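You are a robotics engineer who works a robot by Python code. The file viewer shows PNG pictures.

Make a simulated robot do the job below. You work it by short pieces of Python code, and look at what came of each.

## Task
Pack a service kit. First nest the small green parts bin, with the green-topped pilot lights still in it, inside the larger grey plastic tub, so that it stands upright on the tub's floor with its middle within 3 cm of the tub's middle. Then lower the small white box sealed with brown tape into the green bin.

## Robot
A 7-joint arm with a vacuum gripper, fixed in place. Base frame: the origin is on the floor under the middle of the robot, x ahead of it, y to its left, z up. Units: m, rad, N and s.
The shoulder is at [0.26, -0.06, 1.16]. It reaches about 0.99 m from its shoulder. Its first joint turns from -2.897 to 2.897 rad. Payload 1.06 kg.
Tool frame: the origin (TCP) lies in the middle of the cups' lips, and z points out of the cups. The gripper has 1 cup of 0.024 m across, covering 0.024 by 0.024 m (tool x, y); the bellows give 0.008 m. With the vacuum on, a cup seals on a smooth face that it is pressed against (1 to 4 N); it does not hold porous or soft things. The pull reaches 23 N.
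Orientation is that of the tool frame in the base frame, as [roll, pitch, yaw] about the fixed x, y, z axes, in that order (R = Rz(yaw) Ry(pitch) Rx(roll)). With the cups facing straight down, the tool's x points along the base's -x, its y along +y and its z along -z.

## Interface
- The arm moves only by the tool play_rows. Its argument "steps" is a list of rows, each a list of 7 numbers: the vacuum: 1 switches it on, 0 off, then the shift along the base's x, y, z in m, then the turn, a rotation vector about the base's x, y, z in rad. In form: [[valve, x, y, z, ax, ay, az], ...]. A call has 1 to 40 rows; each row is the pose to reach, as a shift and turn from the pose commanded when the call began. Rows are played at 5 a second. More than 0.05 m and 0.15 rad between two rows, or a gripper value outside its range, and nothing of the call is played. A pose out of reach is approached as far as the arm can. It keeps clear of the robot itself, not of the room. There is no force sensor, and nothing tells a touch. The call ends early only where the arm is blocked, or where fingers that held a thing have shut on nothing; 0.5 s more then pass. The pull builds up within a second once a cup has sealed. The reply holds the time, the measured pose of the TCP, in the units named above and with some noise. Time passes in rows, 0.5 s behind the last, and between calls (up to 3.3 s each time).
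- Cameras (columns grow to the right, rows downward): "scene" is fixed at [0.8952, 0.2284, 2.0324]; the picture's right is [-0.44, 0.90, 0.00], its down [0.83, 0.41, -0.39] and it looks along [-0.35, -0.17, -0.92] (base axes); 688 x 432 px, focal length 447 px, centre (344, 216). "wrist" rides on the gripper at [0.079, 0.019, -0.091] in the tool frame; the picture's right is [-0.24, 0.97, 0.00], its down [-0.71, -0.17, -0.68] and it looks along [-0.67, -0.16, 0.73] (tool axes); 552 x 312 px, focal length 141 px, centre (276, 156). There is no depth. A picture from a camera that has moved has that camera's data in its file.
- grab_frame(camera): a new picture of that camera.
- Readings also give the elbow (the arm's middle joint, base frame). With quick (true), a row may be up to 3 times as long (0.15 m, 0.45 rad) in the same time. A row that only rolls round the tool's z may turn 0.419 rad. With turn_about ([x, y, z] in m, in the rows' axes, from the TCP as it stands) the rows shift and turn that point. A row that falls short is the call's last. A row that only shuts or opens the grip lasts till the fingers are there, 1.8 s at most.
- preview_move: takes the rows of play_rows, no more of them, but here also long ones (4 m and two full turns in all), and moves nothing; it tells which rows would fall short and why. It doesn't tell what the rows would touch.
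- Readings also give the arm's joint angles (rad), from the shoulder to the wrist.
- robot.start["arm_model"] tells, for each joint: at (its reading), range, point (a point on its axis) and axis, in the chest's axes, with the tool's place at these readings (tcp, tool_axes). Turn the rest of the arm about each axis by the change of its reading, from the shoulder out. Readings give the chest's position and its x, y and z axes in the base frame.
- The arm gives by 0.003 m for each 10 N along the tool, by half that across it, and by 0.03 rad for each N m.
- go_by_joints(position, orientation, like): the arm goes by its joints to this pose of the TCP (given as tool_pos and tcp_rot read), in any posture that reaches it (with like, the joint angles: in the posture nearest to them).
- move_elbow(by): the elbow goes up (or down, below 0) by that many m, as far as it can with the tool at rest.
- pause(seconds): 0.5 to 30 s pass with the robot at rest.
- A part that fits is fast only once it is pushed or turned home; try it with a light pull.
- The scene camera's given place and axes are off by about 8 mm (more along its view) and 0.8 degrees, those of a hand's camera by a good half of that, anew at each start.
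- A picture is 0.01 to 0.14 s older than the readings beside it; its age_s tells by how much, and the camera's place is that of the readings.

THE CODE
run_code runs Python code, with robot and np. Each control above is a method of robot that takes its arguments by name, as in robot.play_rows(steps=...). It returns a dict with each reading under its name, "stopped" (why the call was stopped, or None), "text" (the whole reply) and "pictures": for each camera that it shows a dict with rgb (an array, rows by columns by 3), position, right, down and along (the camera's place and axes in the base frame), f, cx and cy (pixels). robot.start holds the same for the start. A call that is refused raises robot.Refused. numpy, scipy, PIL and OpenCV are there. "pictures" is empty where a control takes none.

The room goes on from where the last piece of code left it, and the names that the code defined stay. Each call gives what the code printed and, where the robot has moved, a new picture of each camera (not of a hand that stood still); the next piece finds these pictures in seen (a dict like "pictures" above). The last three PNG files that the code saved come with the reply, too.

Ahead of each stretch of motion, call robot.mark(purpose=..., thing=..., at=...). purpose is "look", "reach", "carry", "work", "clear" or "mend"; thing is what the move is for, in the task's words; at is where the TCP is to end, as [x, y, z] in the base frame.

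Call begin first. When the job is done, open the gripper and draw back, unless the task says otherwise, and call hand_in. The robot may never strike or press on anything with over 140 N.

Request:
begin()

```text
The code runs in /workdir/runs/start0.
t: 0.0
tool_pos: [0.3277, -0.394, 1.1982]
tcp_rot: [-3.141, 0.0, 3.141]
joint angles: [1.154, -0.072, -0.017, 2.253, -0.002, 0.962, -1.169]
elbow: [0.2614, -0.0688, 1.5735]
chest position: [0.2607, -0.0008, 1.1593]
chest axes: [[1.0, -0.0002, -0.0008], [0.0002, 1.0, 0.0006], [0.0008, -0.0006, 1.0]]
at 0 s; pictures: scene, wrist
```

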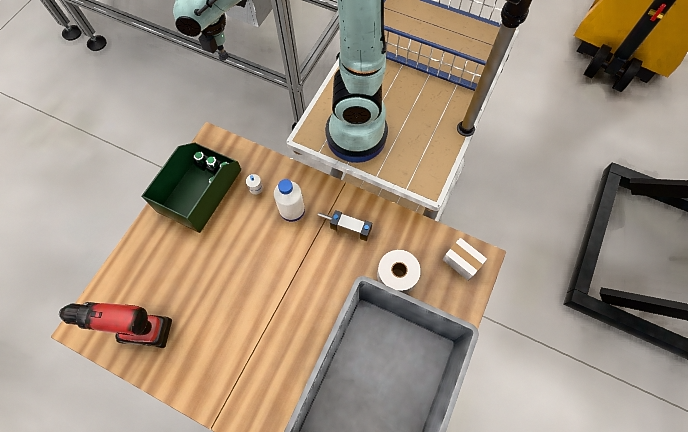

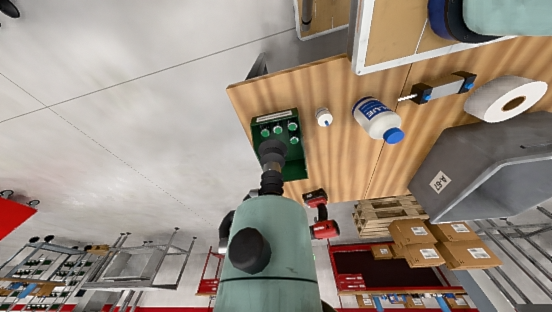

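```python
from PIL import Image
import cv2
S=robot.start
for k,v in S.items():
    if k!='pictures': print(k,v)
for k,p in S['pictures'].items():
    print(k,{a:b for a,b in p.items() if a!='rgb'})
def crop(p,box,s,name):
    im=Image.fromarray(p['rgb'] if isinstance(p,dict) else p).crop(box)
    im=im.resize((int(im.width*s),int(im.height*s)),Image.BICUBIC); im.save(name)
sc=S['pictures']['scene']; wr=S['pictures']['wrist']
crop(sc,(130,125,260,245),8,'a.png')
crop(wr,(220,80,350,200),8,'b.png')
crop(sc,(270,220,520,432),4,'c.png')
```

```text
stopped None
text t: 0.0
tool_pos: [0.3277, -0.394, 1.1982]
tcp_rot: [-3.141, 0.0, 3.141]
joint angles: [1.154, -0.072, -0.017, 2.253, -0.002, 0.962, -1.169]
elbow: [0.2614, -0.0688, 1.5735]
chest position: [0.2607, -0.0008, 1.1593]
chest axes: [[1.0, -0.0002, -0.0008], [0.0002, 1.0, 0.0006], [0.0008, -0.0006, 1.0]]
t 0.0
tool_pos [0.3277, -0.394, 1.1982]
tcp_rot [-3.141, 0.0, 3.141]
joint angles [1.154, -0.072, -0.017, 2.253, -0.002, 0.962, -1.169]
elbow [0.2614, -0.0688, 1.5735]
chest position [0.2607, -0.0008, 1.1593]
chest axes [[1.0, -0.0002, -0.0008], [0.0002, 1.0, 0.0006], [0.0008, -0.0006, 1.0]]
arm_model {'at': [1.15279, -0.07226, -0.0178, 2.25287, -0.00157, 0.96098, -1.16955], 'range': [[-2.86234, 2.86234], [-1.46608, 2.05949], [-2.56563, 2.56563], [0.03491, 2.56563], [-2.86234, 2.86234], [-2.00713, 2.00713], [-3.00197, 3.00197]], 'point': [[-0.0008, -0.0594, -0.1494], [-0.0009, -0.0593, 0.0006], [-0.0046, -0.051, 0.1243], [0.002, -0.0681, 0.4158], [0.0484, -0.1775, 0.3811], [0.0656, -0.3923, 0.2385], [0.0656, -0.3924, 0.1685]], 'axis': [[0.0008, -0.0006, -1.0], [0.9139, 0.4059, 0.0005], [-0.0301, 0.0666, 0.9973], [0.921, 0.3895, 0.0018], [0.3205, -0.7551, -0.572], [0.9206, 0.3904, 0.0004], [0.0007, -0.0006, -1.0]], 'slides':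 [False, False, False, False, False, False, False], 'tcp': [0.0657, -0.3925, 0.0405], 'tool_axes': [[-1.0, 0.0002, -0.0007], [0.0002, 1.0, -0.0006], [0.0007, -0.0006, -1.0]]}
scene {'position': array([0.8952, 0.2284, 2.0324]), 'right': array([-0.442,  0.897,  0.   ]), 'down': array([ 0.8251,  0.4065, -0.3923]), 'along': array([-0.3519, -0.1734, -0.9198]), 'f': 446.8, 'cx': 344.0, 'cy': 216.0, 'age_s': 0.073}
wrist {'position': array([ 0.249 , -0.374 ,  1.2888]), 'right': array([ 2.343e-01,  9.722e-01, -3.000e-04]), 'down': array([ 0.7086, -0.1706,  0.6846]), 'along': array([ 0.6655, -0.1606, -0.7289]), 'f': 141.1, 'cx': 276.0, 'cy': 156.0, 'age_s': 0.025}
at 0 s; pictures: a.png, b.png, c.png
```

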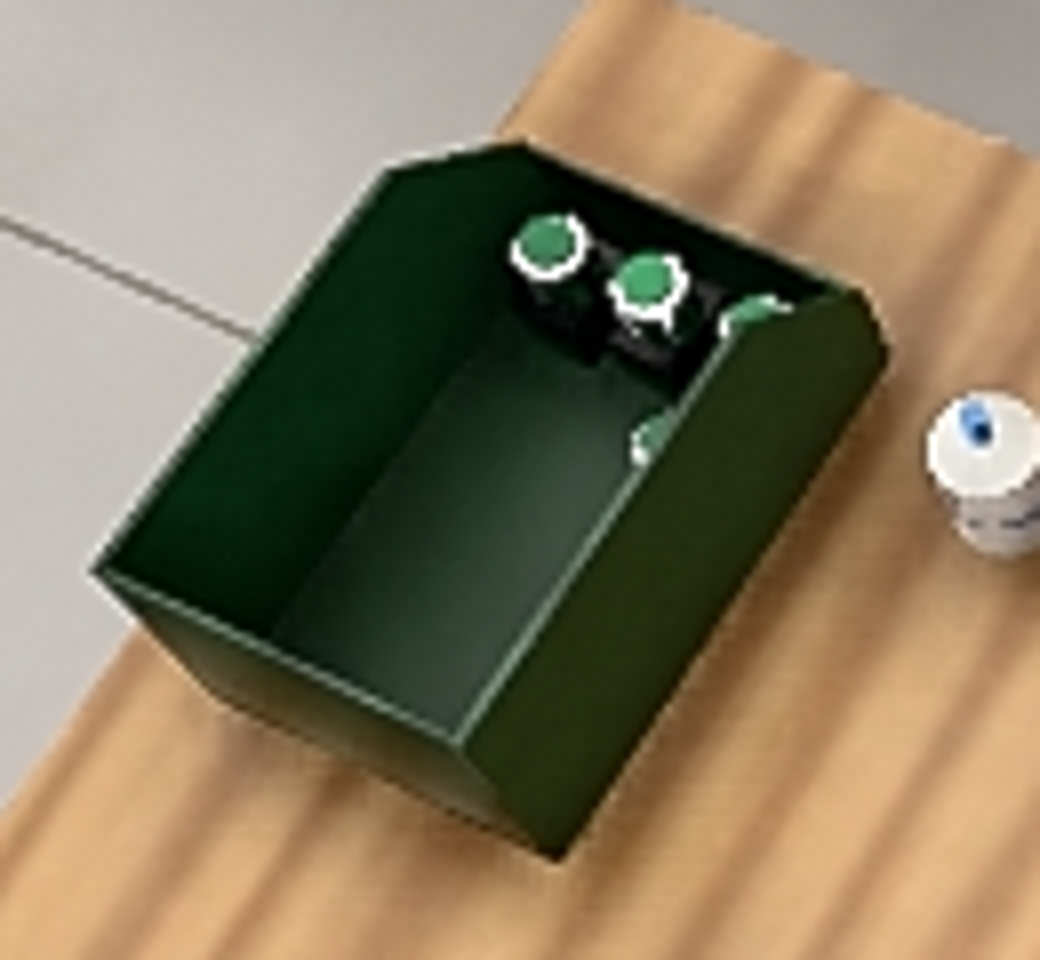

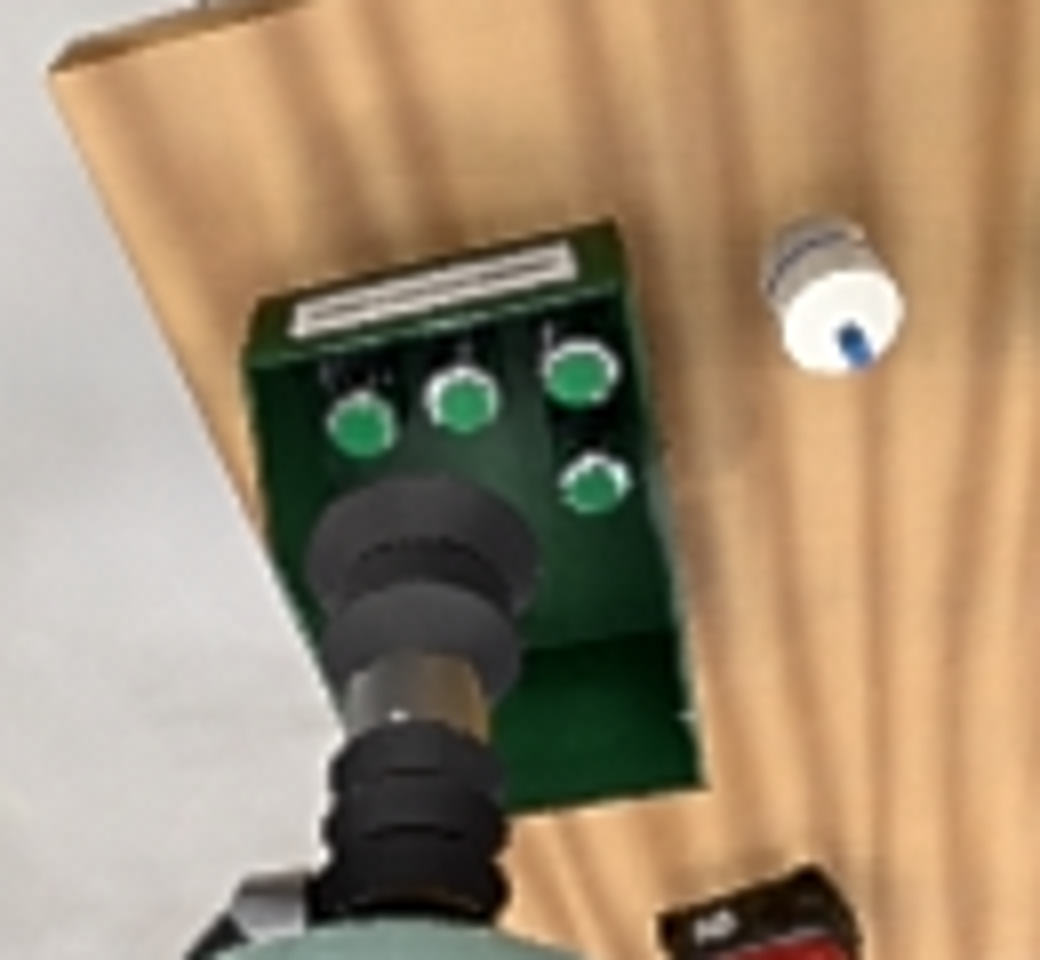

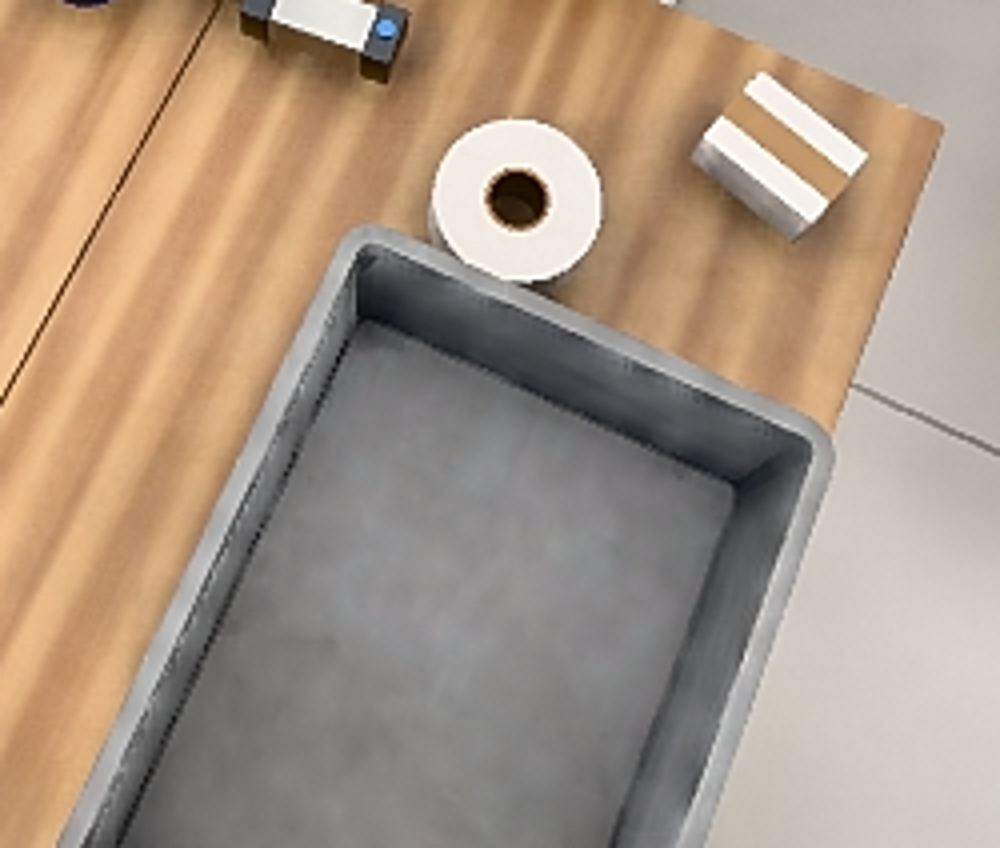

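```python
def grab(cam,n=6):
    ps=[robot.grab_frame(camera=cam)['pictures'][cam] for i in range(n)]
    p=dict(ps[-1]); p['rgb']=np.mean([q['rgb'].astype(float) for q in ps],0).round().astype(np.uint8)
    for k in ['position','right','down','along']: p[k]=np.mean([q[k] for q in ps],0)
    return p
def ray(p,uv):
    d=p['along']+p['right']*(uv[0]-p['cx'])/p['f']+p['down']*(uv[1]-p['cy'])/p['f']
    return np.array(p['position']),d/np.linalg.norm(d)
def onz(p,uv,z):
    o,d=ray(p,uv); return o+d*(z-o[2])/d[2]
def proj(p,X):
    v=np.array(X)-p['position']; z=v@p['along']
    return np.stack([p['cx']+p['f']*(v@p['right'])/z,p['cy']+p['f']*(v@p['down'])/z],-1)
def tri(*obs):
    A=np.zeros((3,3));b=np.zeros(3)
    for p,uv in obs:
        o,d=ray(p,uv);M=np.eye(3)-np.outer(d,d);A+=M;b+=M@o
    X=np.linalg.solve(A,b)
    return X.round(4),[ (proj(p,X)-uv).round(1) for p,uv in obs]
sc0=grab('scene');wr0=grab('wrist')
crop(wr0,(276,0,552,240),5,'a.png')
crop(sc0,(0,0,688,432),2,'b.png')
crop(sc0,(150,0,290,90),8,'c.png')
print(robot.grab_frame(camera='wrist')['text'])
```

```text
taken
at 0 s; pictures: a.png, b.png, c.png
```

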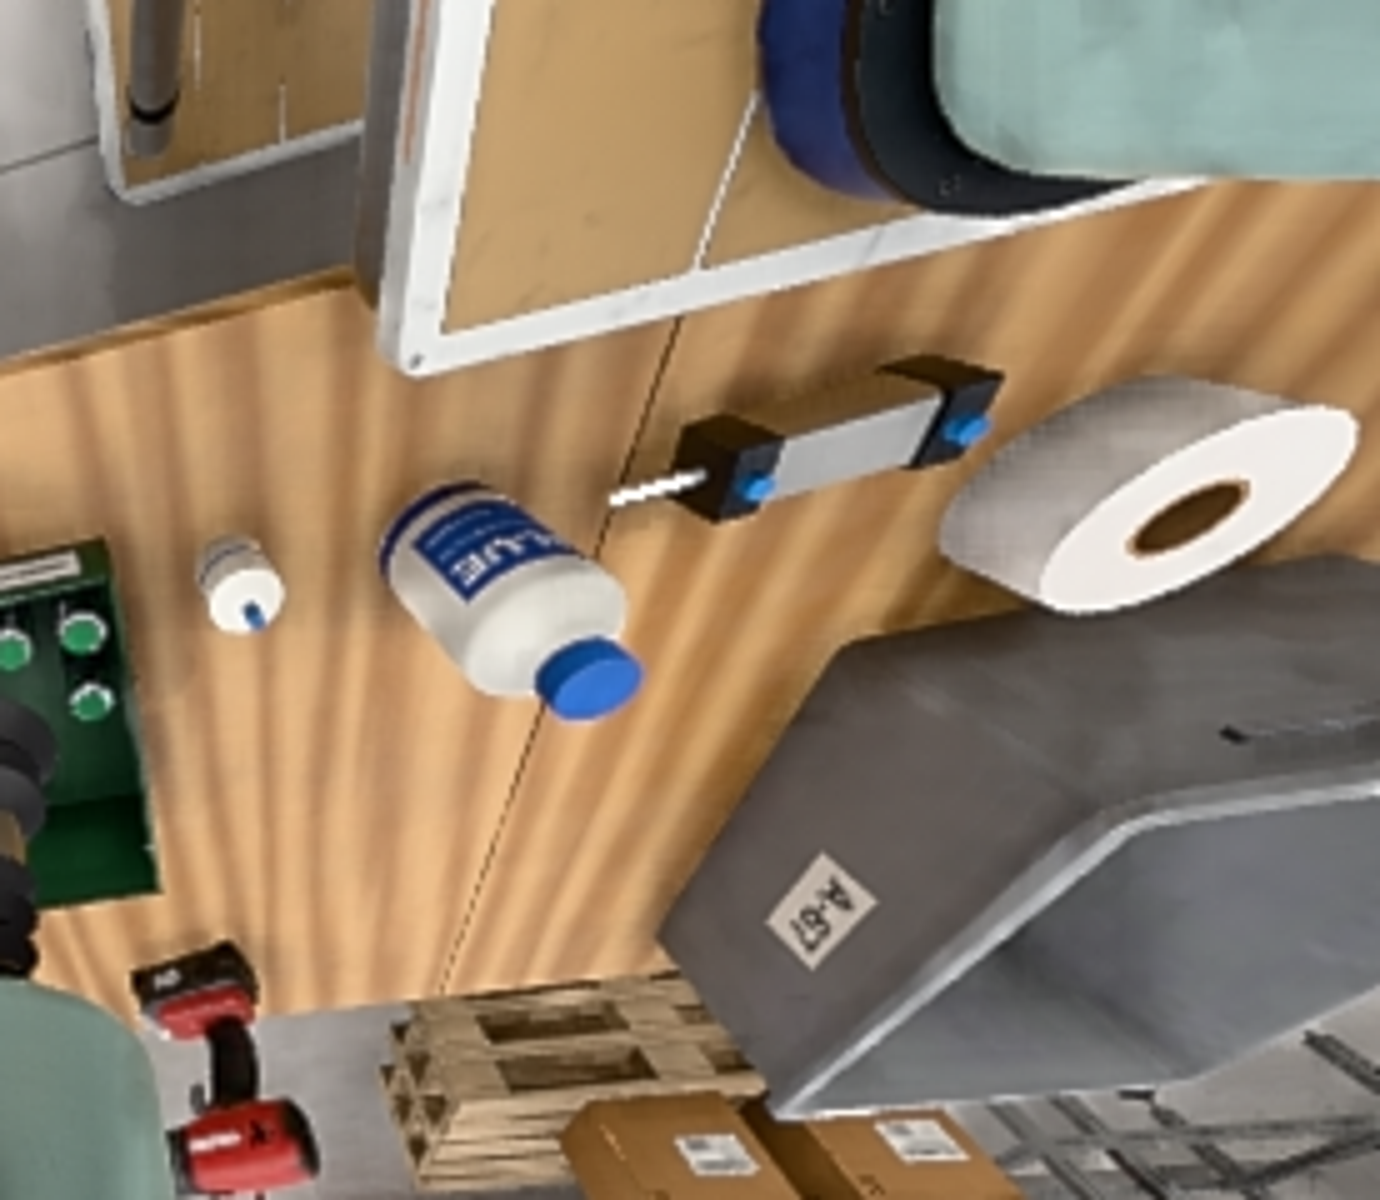

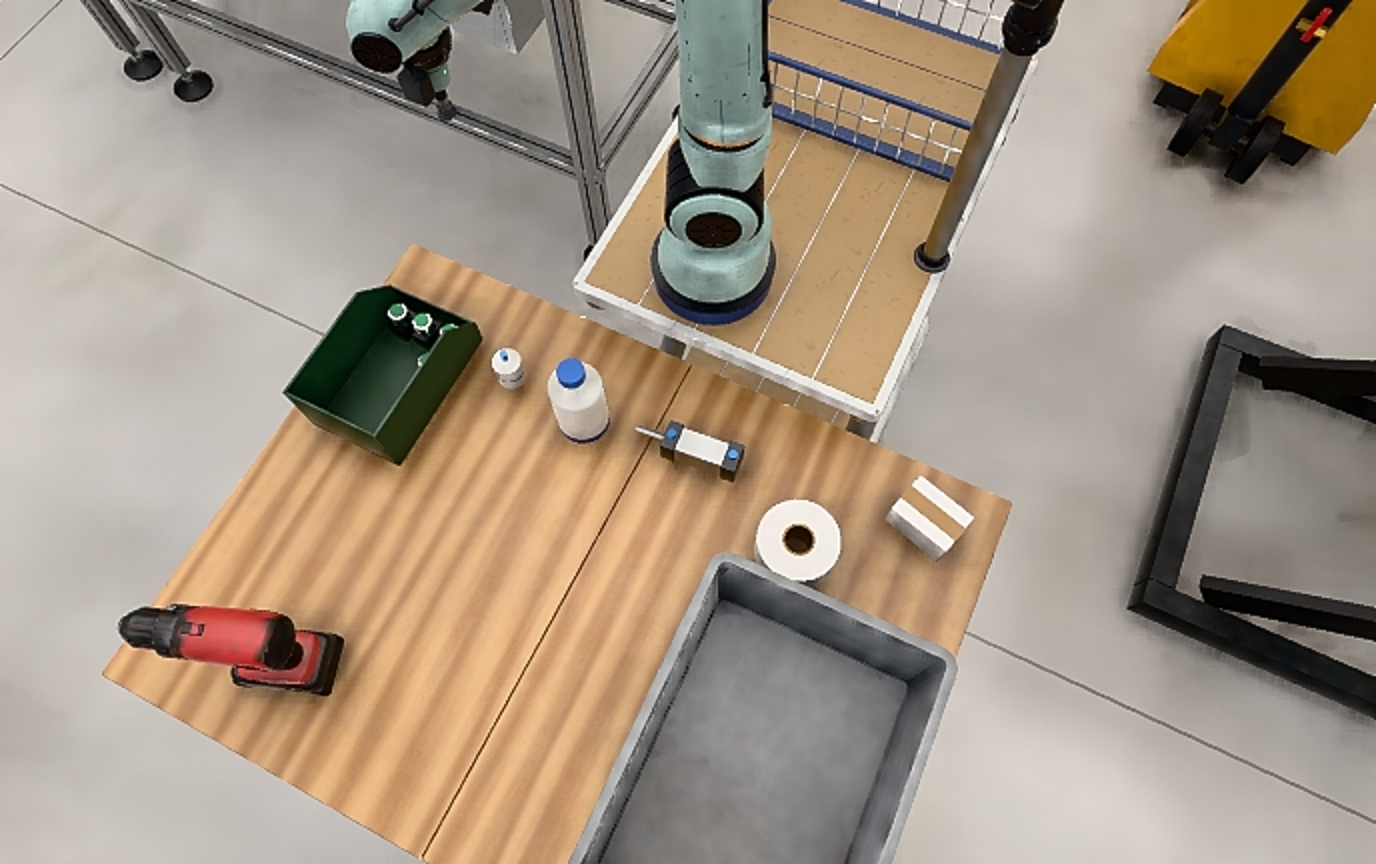

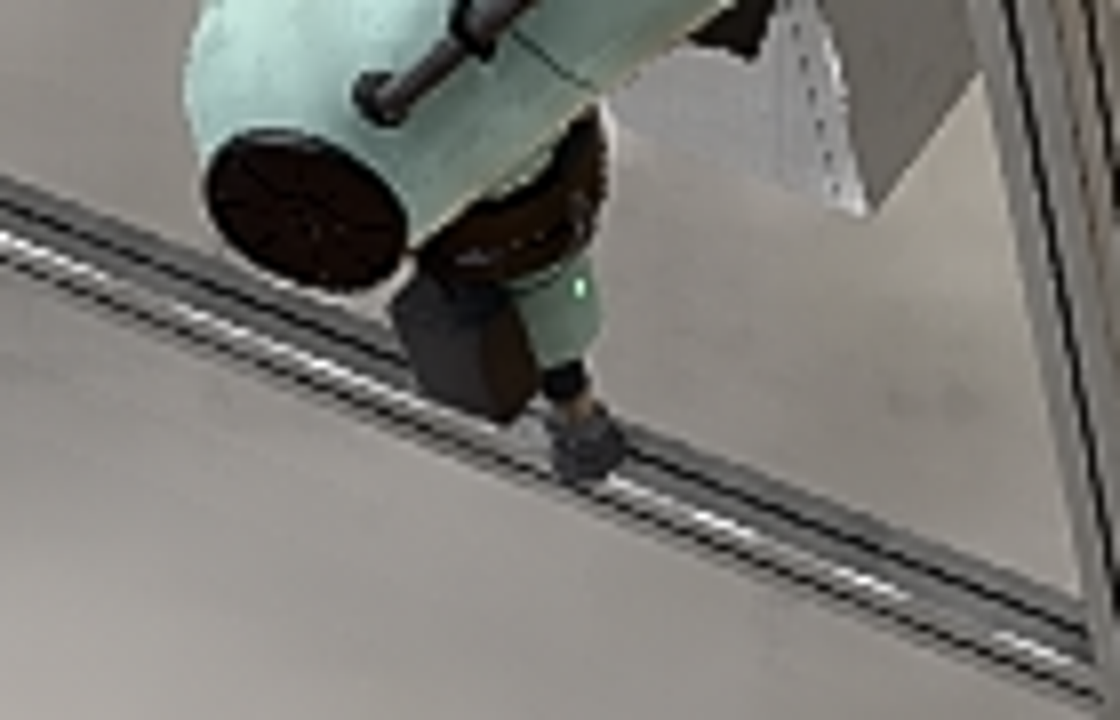

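```python
A=lambda x,y:(130+x/8,125+y/8)
B=lambda x,y:(220+x/8,80+y/8)
C=lambda x,y:(270+x/4,220+y/4)
D=lambda x,y:(276+x/5,y/5)
pts={'tablecorner':((206.5,122),B(50,70)),'l1':(A(547,241),B(362,427)),'l2':(A(646,279),B(463,404)),
'glue':((285.5,186),D(594,682)),'roll':(C(518,199),D(1189,519)),'f1':((336,216.5),D(760,488)),'f2':((366.5,227.3),D(970,430)),
'cart':((287,143),D(410,376)),'binBT+':(A(459,743),B(706,786)),'lip-':(A(524,141),B(243,362)),'lip+':(A(860,290),B(628,285)),
'binFB+':(A(890,360),B(612,219)),'tubrim':(C(355,232),D(1120,825)),'nozzle':(A(972,408),B(860,358))}
for k,(a,b) in pts.items(): print(k,tri((sc0,a),(wr0,b)))
print(proj(sc0,S['tool_pos']),(150+590/8,455/8),proj(wr0,S['tool_pos']),B(424,555))
```

```text
tablecorner (array([ 0.3467, -0.5384,  0.8508]), [array([-3.3, -1.1]), array([ 2.7, -2.4])])
l1 (array([ 0.4828, -0.4569,  0.9124]), [array([-3.7, -1.1]), array([ 2.6, -2.2])])
l2 (array([ 0.4813, -0.4158,  0.9125]), [array([-3.8, -0.8]), array([ 2.6, -2.3])])
glue (array([ 0.5008, -0.1401,  1.0122]), [array([-2.7,  0.7]), array([ 3.1, -2. ])])
roll (array([0.5459, 0.2103, 0.9194]), [array([-1.8,  1.1]), array([ 3.5, -1.6])])
f1 (array([ 0.4807, -0.007 ,  0.9061]), [array([-2.2,  1. ]), array([ 3.1, -2.1])])
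f2 (array([0.4726, 0.0822, 0.9064]), [array([-2. ,  1.1]), array([ 3.5, -2.2])])
cart (array([ 0.3606, -0.2209,  0.9588]), [array([-2.4,  0.8]), array([ 3.1, -3.3])])
binBT+ (array([ 0.6736, -0.3467,  0.9645]), [array([-4.3, -1. ]), array([ 2.3, -1.9])])
lip- (array([ 0.4478, -0.4934,  0.9057]), [array([-3.9, -1.4]), array([ 2.9, -2.3])])
lip+ (array([ 0.4499, -0.3471,  0.905 ]), [array([-3.8, -0.2]), array([ 2.8, -2.7])])
binFB+ (array([ 0.4493, -0.3476,  0.851 ]), [array([-3.5, -0.1]), array([ 2.4, -2.5])])
tubrim (array([0.6427, 0.1351, 1.0373]), [array([-2.5,  1.1]), array([ 3.9, -1.3])])
nozzle (array([ 0.4839, -0.2724,  0.9313]), [array([-3.5,  0.2]), array([ 2.7, -2.4])])
[216.20299091  52.23394403] (223.75, 56.875) [274.86608563 152.69836377] (273.0, 149.375)
at 0 s; pictures: none, as the robot has not moved
```

```python
def gam(p,g=0.6):
    q=dict(p); q['rgb']=(255*(p['rgb']/255.)**g).astype(np.uint8); return q
crop(gam(wr0),(200,120,350,312),6,'a.png')
crop(gam(sc0),(190,10,245,70),16,'b.png')
crop(gam(sc0,1.5),(435,228,495,288),16,'c.png')
for h in [0,0.02,0.04,0.06,0.08,0.1,0.128,0.198]:
    X=np.array(S['tool_pos'])+[0,0,h]; print(h,proj(sc0,X).round(1),proj(wr0,X).round(1))
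print(proj(sc0,wr0['position']))
```

```text
0 [216.2  52.2] [274.9 152.7]
0.02 [214.   46.1] [274.7 170.3]
0.04 [211.7  39.7] [274.5 193.4]
0.06 [209.3  33.1] [274.2 225.3]
0.08 [206.8  26.2] [273.8 271.7]
0.1 [204.2  19.1] [273.1 346. ]
0.128 [200.5   8.7] [270.9 578.3]
0.198 [190.1 -20. ] [ 282.4 -669. ]
[231.95776043   2.08638669]
at 0 s; pictures: a.png, b.png, c.png
```

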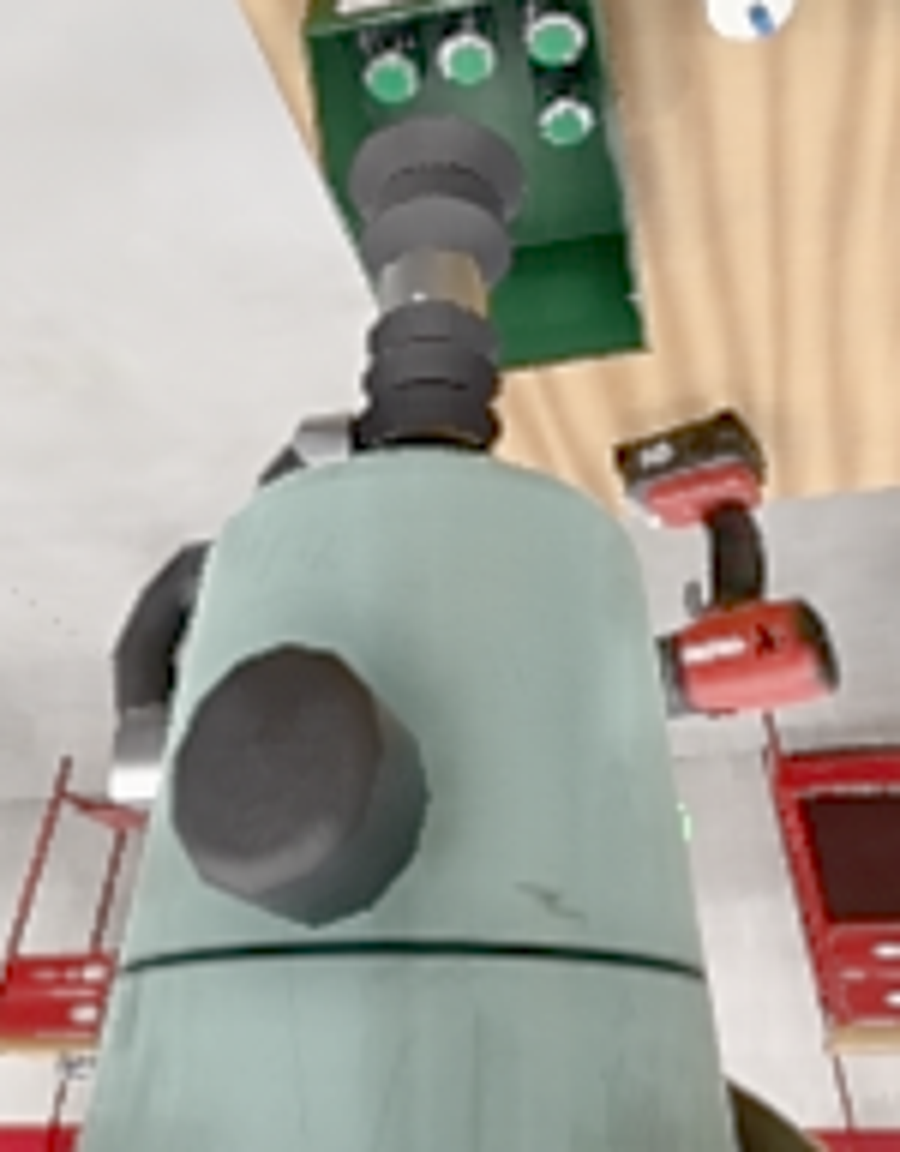

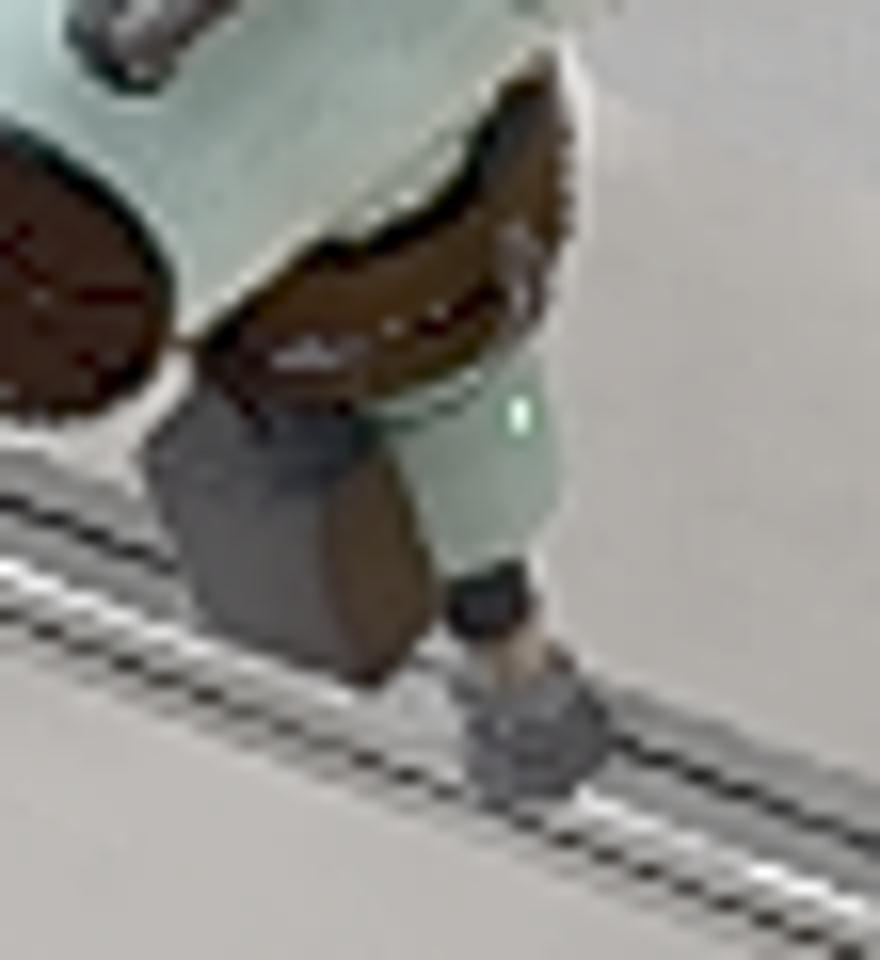

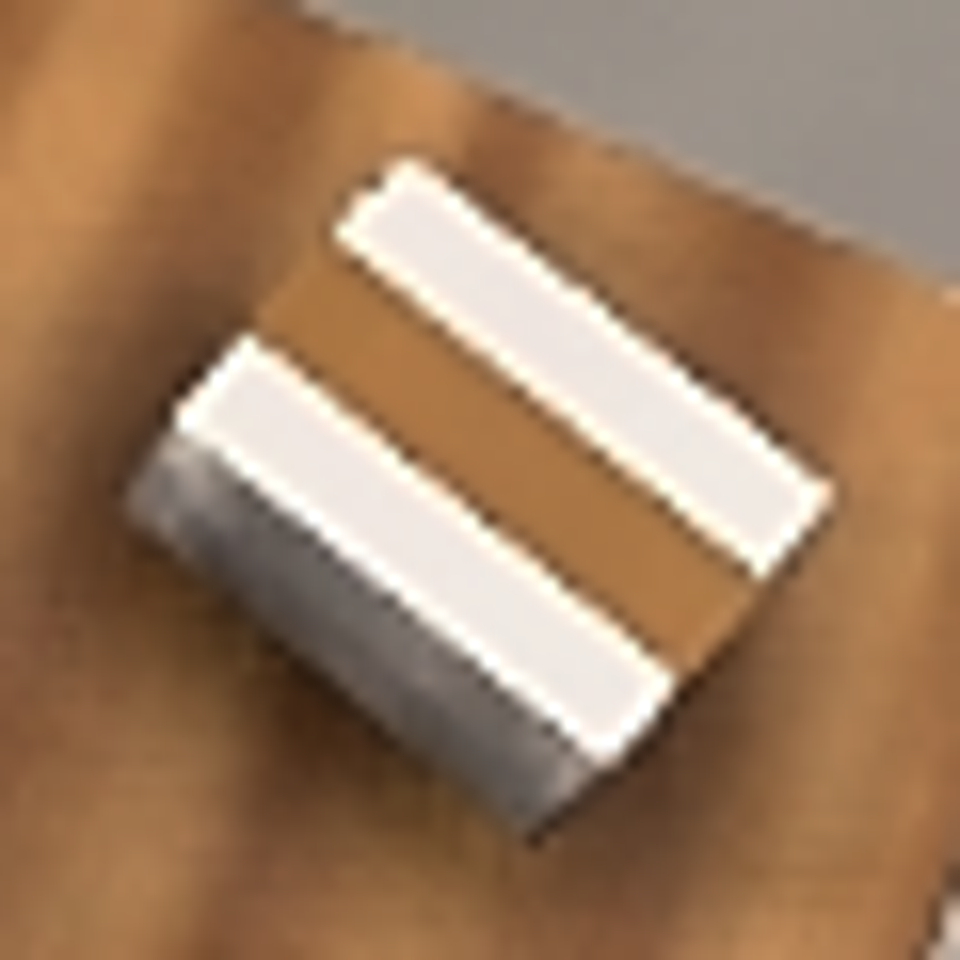

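```python
from scipy.optimize import least_squares
from scipy.spatial.transform import Rotation as Rot
def corr(p,d):
    # d: 3 shift, 3 rot, in camera axes
    M=np.stack([p['right'],p['down'],p['along']],1)
    u,_,vt=np.linalg.svd(M);M=u@vt
    q=dict(p); q['position']=p['position']+M@d[:3]
    M2=M@Rot.from_rotvec(d[3:6]).as_matrix()
    q['right'],q['down'],q['along']=M2.T
    return q
views={'s':sc0,'w0':wr0}
obs={k:{'s':a,'w0':b} for k,(a,b) in pts.items() if k not in('tubrim','cart')}
known=[('s',np.array(S['tool_pos']),(223.6,56.5),0.7),('w0',np.array(S['tool_pos']),(273.0,151.2),0.7)]
ontable=['tablecorner','binFB+']
def BA(verbose=True):
    names=list(obs)
    X0=[tri(*[(views[v],uv) for v,uv in obs[n].items()])[0] for n in names]
    def cams(x): return {v:corr(p,x[:6] if v[0]=='s' else x[6:12]) for v,p in views.items()}
    def res(x):
        c=cams(x); r=[x[:3]/[.006,.006,.012],x[3:6]/.01,x[6:9]/.0035,x[9:12]/.006]
        for i,n in enumerate(names):
            X=x[13+3*i:16+3*i]
            for v,uv in obs[n].items(): r.append((proj(c[v],X)-uv)/0.5)
            if n in ontable: r.append([(X[2]-x[12])/0.001])
        for v,X,uv,s in known: r.append((proj(c[v],X)-uv)/s)
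        return np.concatenate(r)
    o=least_squares(res,np.r_[np.zeros(12),0.85,np.ravel(X0)],loss='soft_l1',f_scale=2)
    x=o.x;c=cams(x); sd=np.sqrt(np.diag(np.linalg.inv(o.jac.T@o.jac)))
    P={n:x[13+3*i:16+3*i] for i,n in enumerate(names)}
    if verbose:
        print('cost',o.cost,'\nscene',x[:6].round(4),'\nwrist',x[6:12].round(4),'table',x[12].round(4),sd[12].round(4))
        for i,n in enumerate(names): print(n,P[n].round(4),sd[13+3*i:16+3*i].round(4),{v:(proj(c[v],P[n])-uv).round(1).tolist() for v,uv in obs[n].items()})
        for v,X,uv,s in known: print(v,(proj(c[v],X)-uv).round(1))
    return x,c,P
x,c,P=BA()
def ony(p,uv,y):
    o,d=ray(p,uv); return o+d*(y-o[1])/d[1]
T=np.array(S['tool_pos'])
for uv,dy in [((370,685),.014),((320,510),.014),((435,600),.014),((200,610),-.014),((140,455),-.014)]:
    print((ony(c['s'],(190+uv[0]/16,10+uv[1]/16),T[1]+dy)-T).round(3))
```

```text
cost 2.7999237808087294 
scene [-0.0032 -0.0021 -0.0072  0.0031 -0.011   0.0017] 
wrist [ 0.0016  0.0014  0.0004  0.0012  0.0001 -0.0022] table 0.8625 0.0053
tablecorner [ 0.3501 -0.5448  0.8624] [0.0023 0.0032 0.0053] {'s': [0.3, -0.0], 'w0': [-0.2, 0.3]}
l1 [ 0.4852 -0.4644  0.9207] [0.0027 0.0025 0.0045] {'s': [0.1, 0.0], 'w0': [-0.1, 0.1]}
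l2 [ 0.4832 -0.4232  0.9216] [0.0027 0.0023 0.0044] {'s': [-0.0, -0.0], 'w0': [0.0, -0.0]}
glue [ 0.4997 -0.1504  1.0198] [0.0028 0.0028 0.0032] {'s': [0.3, -0.1], 'w0': [-0.1, 0.1]}
roll [0.5448 0.1978 0.9246] [0.0044 0.006  0.0052] {'s': [0.1, -0.1], 'w0': [-0.1, 0.1]}
f1 [ 0.4802 -0.0192  0.9146] [0.0034 0.0041 0.0045] {'s': [-0.0, 0.0], 'w0': [0.0, -0.0]}
f2 [0.4722 0.0692 0.9139] [0.0036 0.0049 0.0048] {'s': [-0.1, 0.1], 'w0': [0.0, -0.1]}
binBT+ [ 0.6753 -0.3541  0.9705] [0.004  0.0027 0.004 ] {'s': [-0.1, -0.0], 'w0': [0.1, -0.1]}
lip- [ 0.4505 -0.501   0.9138] [0.0025 0.0027 0.0048] {'s': [-0.0, -0.0], 'w0': [0.0, -0.0]}
lip+ [ 0.4512 -0.3547  0.9161] [0.0025 0.0021 0.0044] {'s': [-0.3, -0.0], 'w0': [0.2, -0.2]}
binFB+ [ 0.4508 -0.3554  0.8626] [0.0027 0.0023 0.0052] {'s': [-0.1, 0.1], 'w0': [0.0, -0.1]}
nozzle [ 0.4843 -0.2809  0.9413] [0.0027 0.0022 0.0039] {'s': [-0.1, 0.0], 'w0': [0.1, -0.1]}
s [-0.1 -0. ]
w0 [0.  0.1]
[0.039 0.014 0.056]
[0.036 0.014 0.086]
[0.022 0.014 0.056]
[ 0.039 -0.014  0.058]
[ 0.039 -0.014  0.087]
at 0 s; pictures: none, as the robot has not moved
```

```python
from scipy.interpolate import CubicSpline
cmd={'p':np.array(S['tool_pos']),'yaw':0.0}
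def plan(way,valve,dyaw=0.0,vmax=0.04,rad=0.06,nmin=3,yspan=(0,1)):
    W=[cmd['p']]+[np.array(w,float) for w in way]
    path=[W[0]]
    for i in range(1,len(W)-1):
        a,b,cc=W[i-1],W[i],W[i+1]
        la,lc=np.linalg.norm(b-a),np.linalg.norm(cc-b)
        p0=b+(a-b)/la*min(rad,la*(0.5 if i>1 else .9));p1=b+(cc-b)/lc*min(rad,lc*(0.5 if i<len(W)-2 else .9))
        for t in np.linspace(0,1,20): path.append((1-t)**2*p0+2*t*(1-t)*b+t*t*p1)
    path.append(W[-1]);path=np.array(path)
    s=np.r_[0,np.cumsum(np.linalg.norm(np.diff(path,axis=0),axis=1))];L=s[-1]
    for n in range(nmin,200):
        t=(np.arange(n)+.5)/n; k=min(0.5,5/n)
        v=np.sin(np.pi/2*np.clip(np.minimum(t,1-t)/k,0,1))**1.3
        u=np.cumsum(v)/v.sum()
        w=np.clip((u-yspan[0])/(yspan[1]-yspan[0]),0,1); 
        if yspan!=(0,1): w=w*w*(3-2*w)
        if (v/v.sum()*L).max()<=vmax and np.abs(np.diff(np.r_[0,w])*dyaw).max()<0.14: break
    Q=np.stack([np.interp(u*L,s,path[:,j]) for j in range(3)],1)
    return [[valve,*(q-cmd['p']).tolist(),0,0,float(dyaw*ww)] for q,ww in zip(Q,w)]
def play(rows):
    r=robot.play_rows(steps=rows)
    print(r['text'],'| stopped:',r['stopped'])
    if r['stopped'] is None:
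        cmd['p']=cmd['p']+np.array(rows[-1][1:4]);cmd['yaw']+=rows[-1][6]
    else: cmd['p']=np.array(r['tool_pos'])
    print('cmd',cmd)
    return r
tgt=[0.542,-0.426,1.0]
rows=plan([tgt],0)
pv=robot.preview_move(steps=rows);print(len(rows),pv['text'])
# the rest of the job, for reach only
rel=lambda p,yaw=0:[0,*(np.array(p)-cmd['p']).tolist(),0,0,yaw]
print(robot.preview_move(steps=[rel(p) for p in [tgt,[.542,-.426,.865],[.542,-.426,1.12],[.82,.27,1.12],[.82,.27,.87],[.82,.27,1.1],[.44,.38,1.1],[.44,.38,.9],[.44,.38,1.15],[.88,.27,1.15],[.88,.27,.91]]])['text'])
```

```text
12 every row is in reach
every row is in reach
at 0 s; pictures: scene, wrist
```

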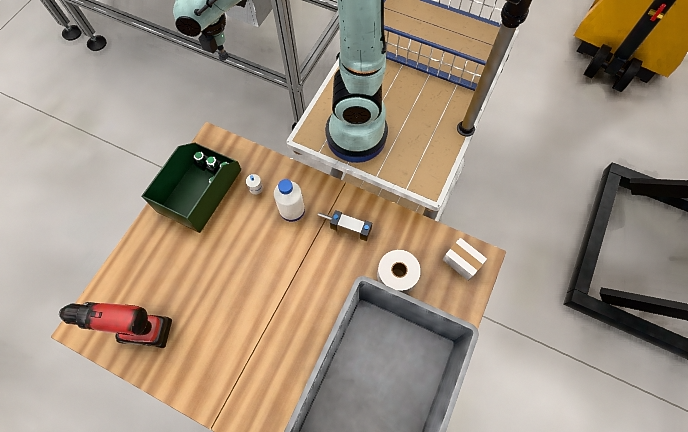

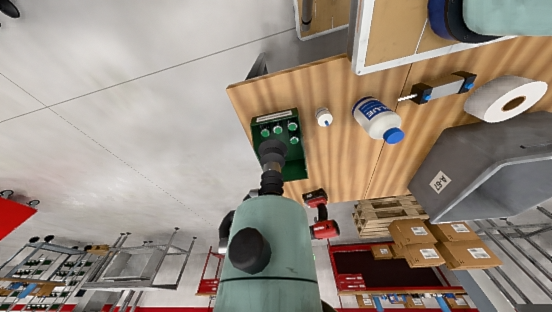

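```python
robot.mark(purpose='reach',thing='small green parts bin',at=tgt)
r1=play(plan([[0.542,-0.426,1.06],tgt],0,rad=0.1))
sc1=grab('scene');wr1=grab('wrist')
crop(gam(wr1,0.7),(0,0,552,312),3,'a.png')
crop(gam(sc1,0.7),(130,90,260,245),8,'b.png')
crop(gam(wr1,0.6),(150,0,400,220),6,'c.png')
```

```text
t: 3.5
tool_pos: [0.5417, -0.4262, 1.0002]
tcp_rot: [3.141, -0.002, 3.141]
joint angles: [0.84, 0.511, 0.087, 2.124, -0.089, 0.51, -0.684]
elbow: [0.4231, -0.2359, 1.4988]
joints allow a turn about the tool's z of: [4.712, -3.316]
chest position: [0.261, -0.001, 1.1592]
chest axes: [[1.0, 0.0, -0.001], [0.0, 1.0, 0.0009], [0.001, -0.0009, 1.0]] | stopped: None
cmd {'p': array([ 0.542, -0.426,  1.   ]), 'yaw': 0.0}
at 4 s; pictures: scene, wrist, a.png, b.png, c.png
```

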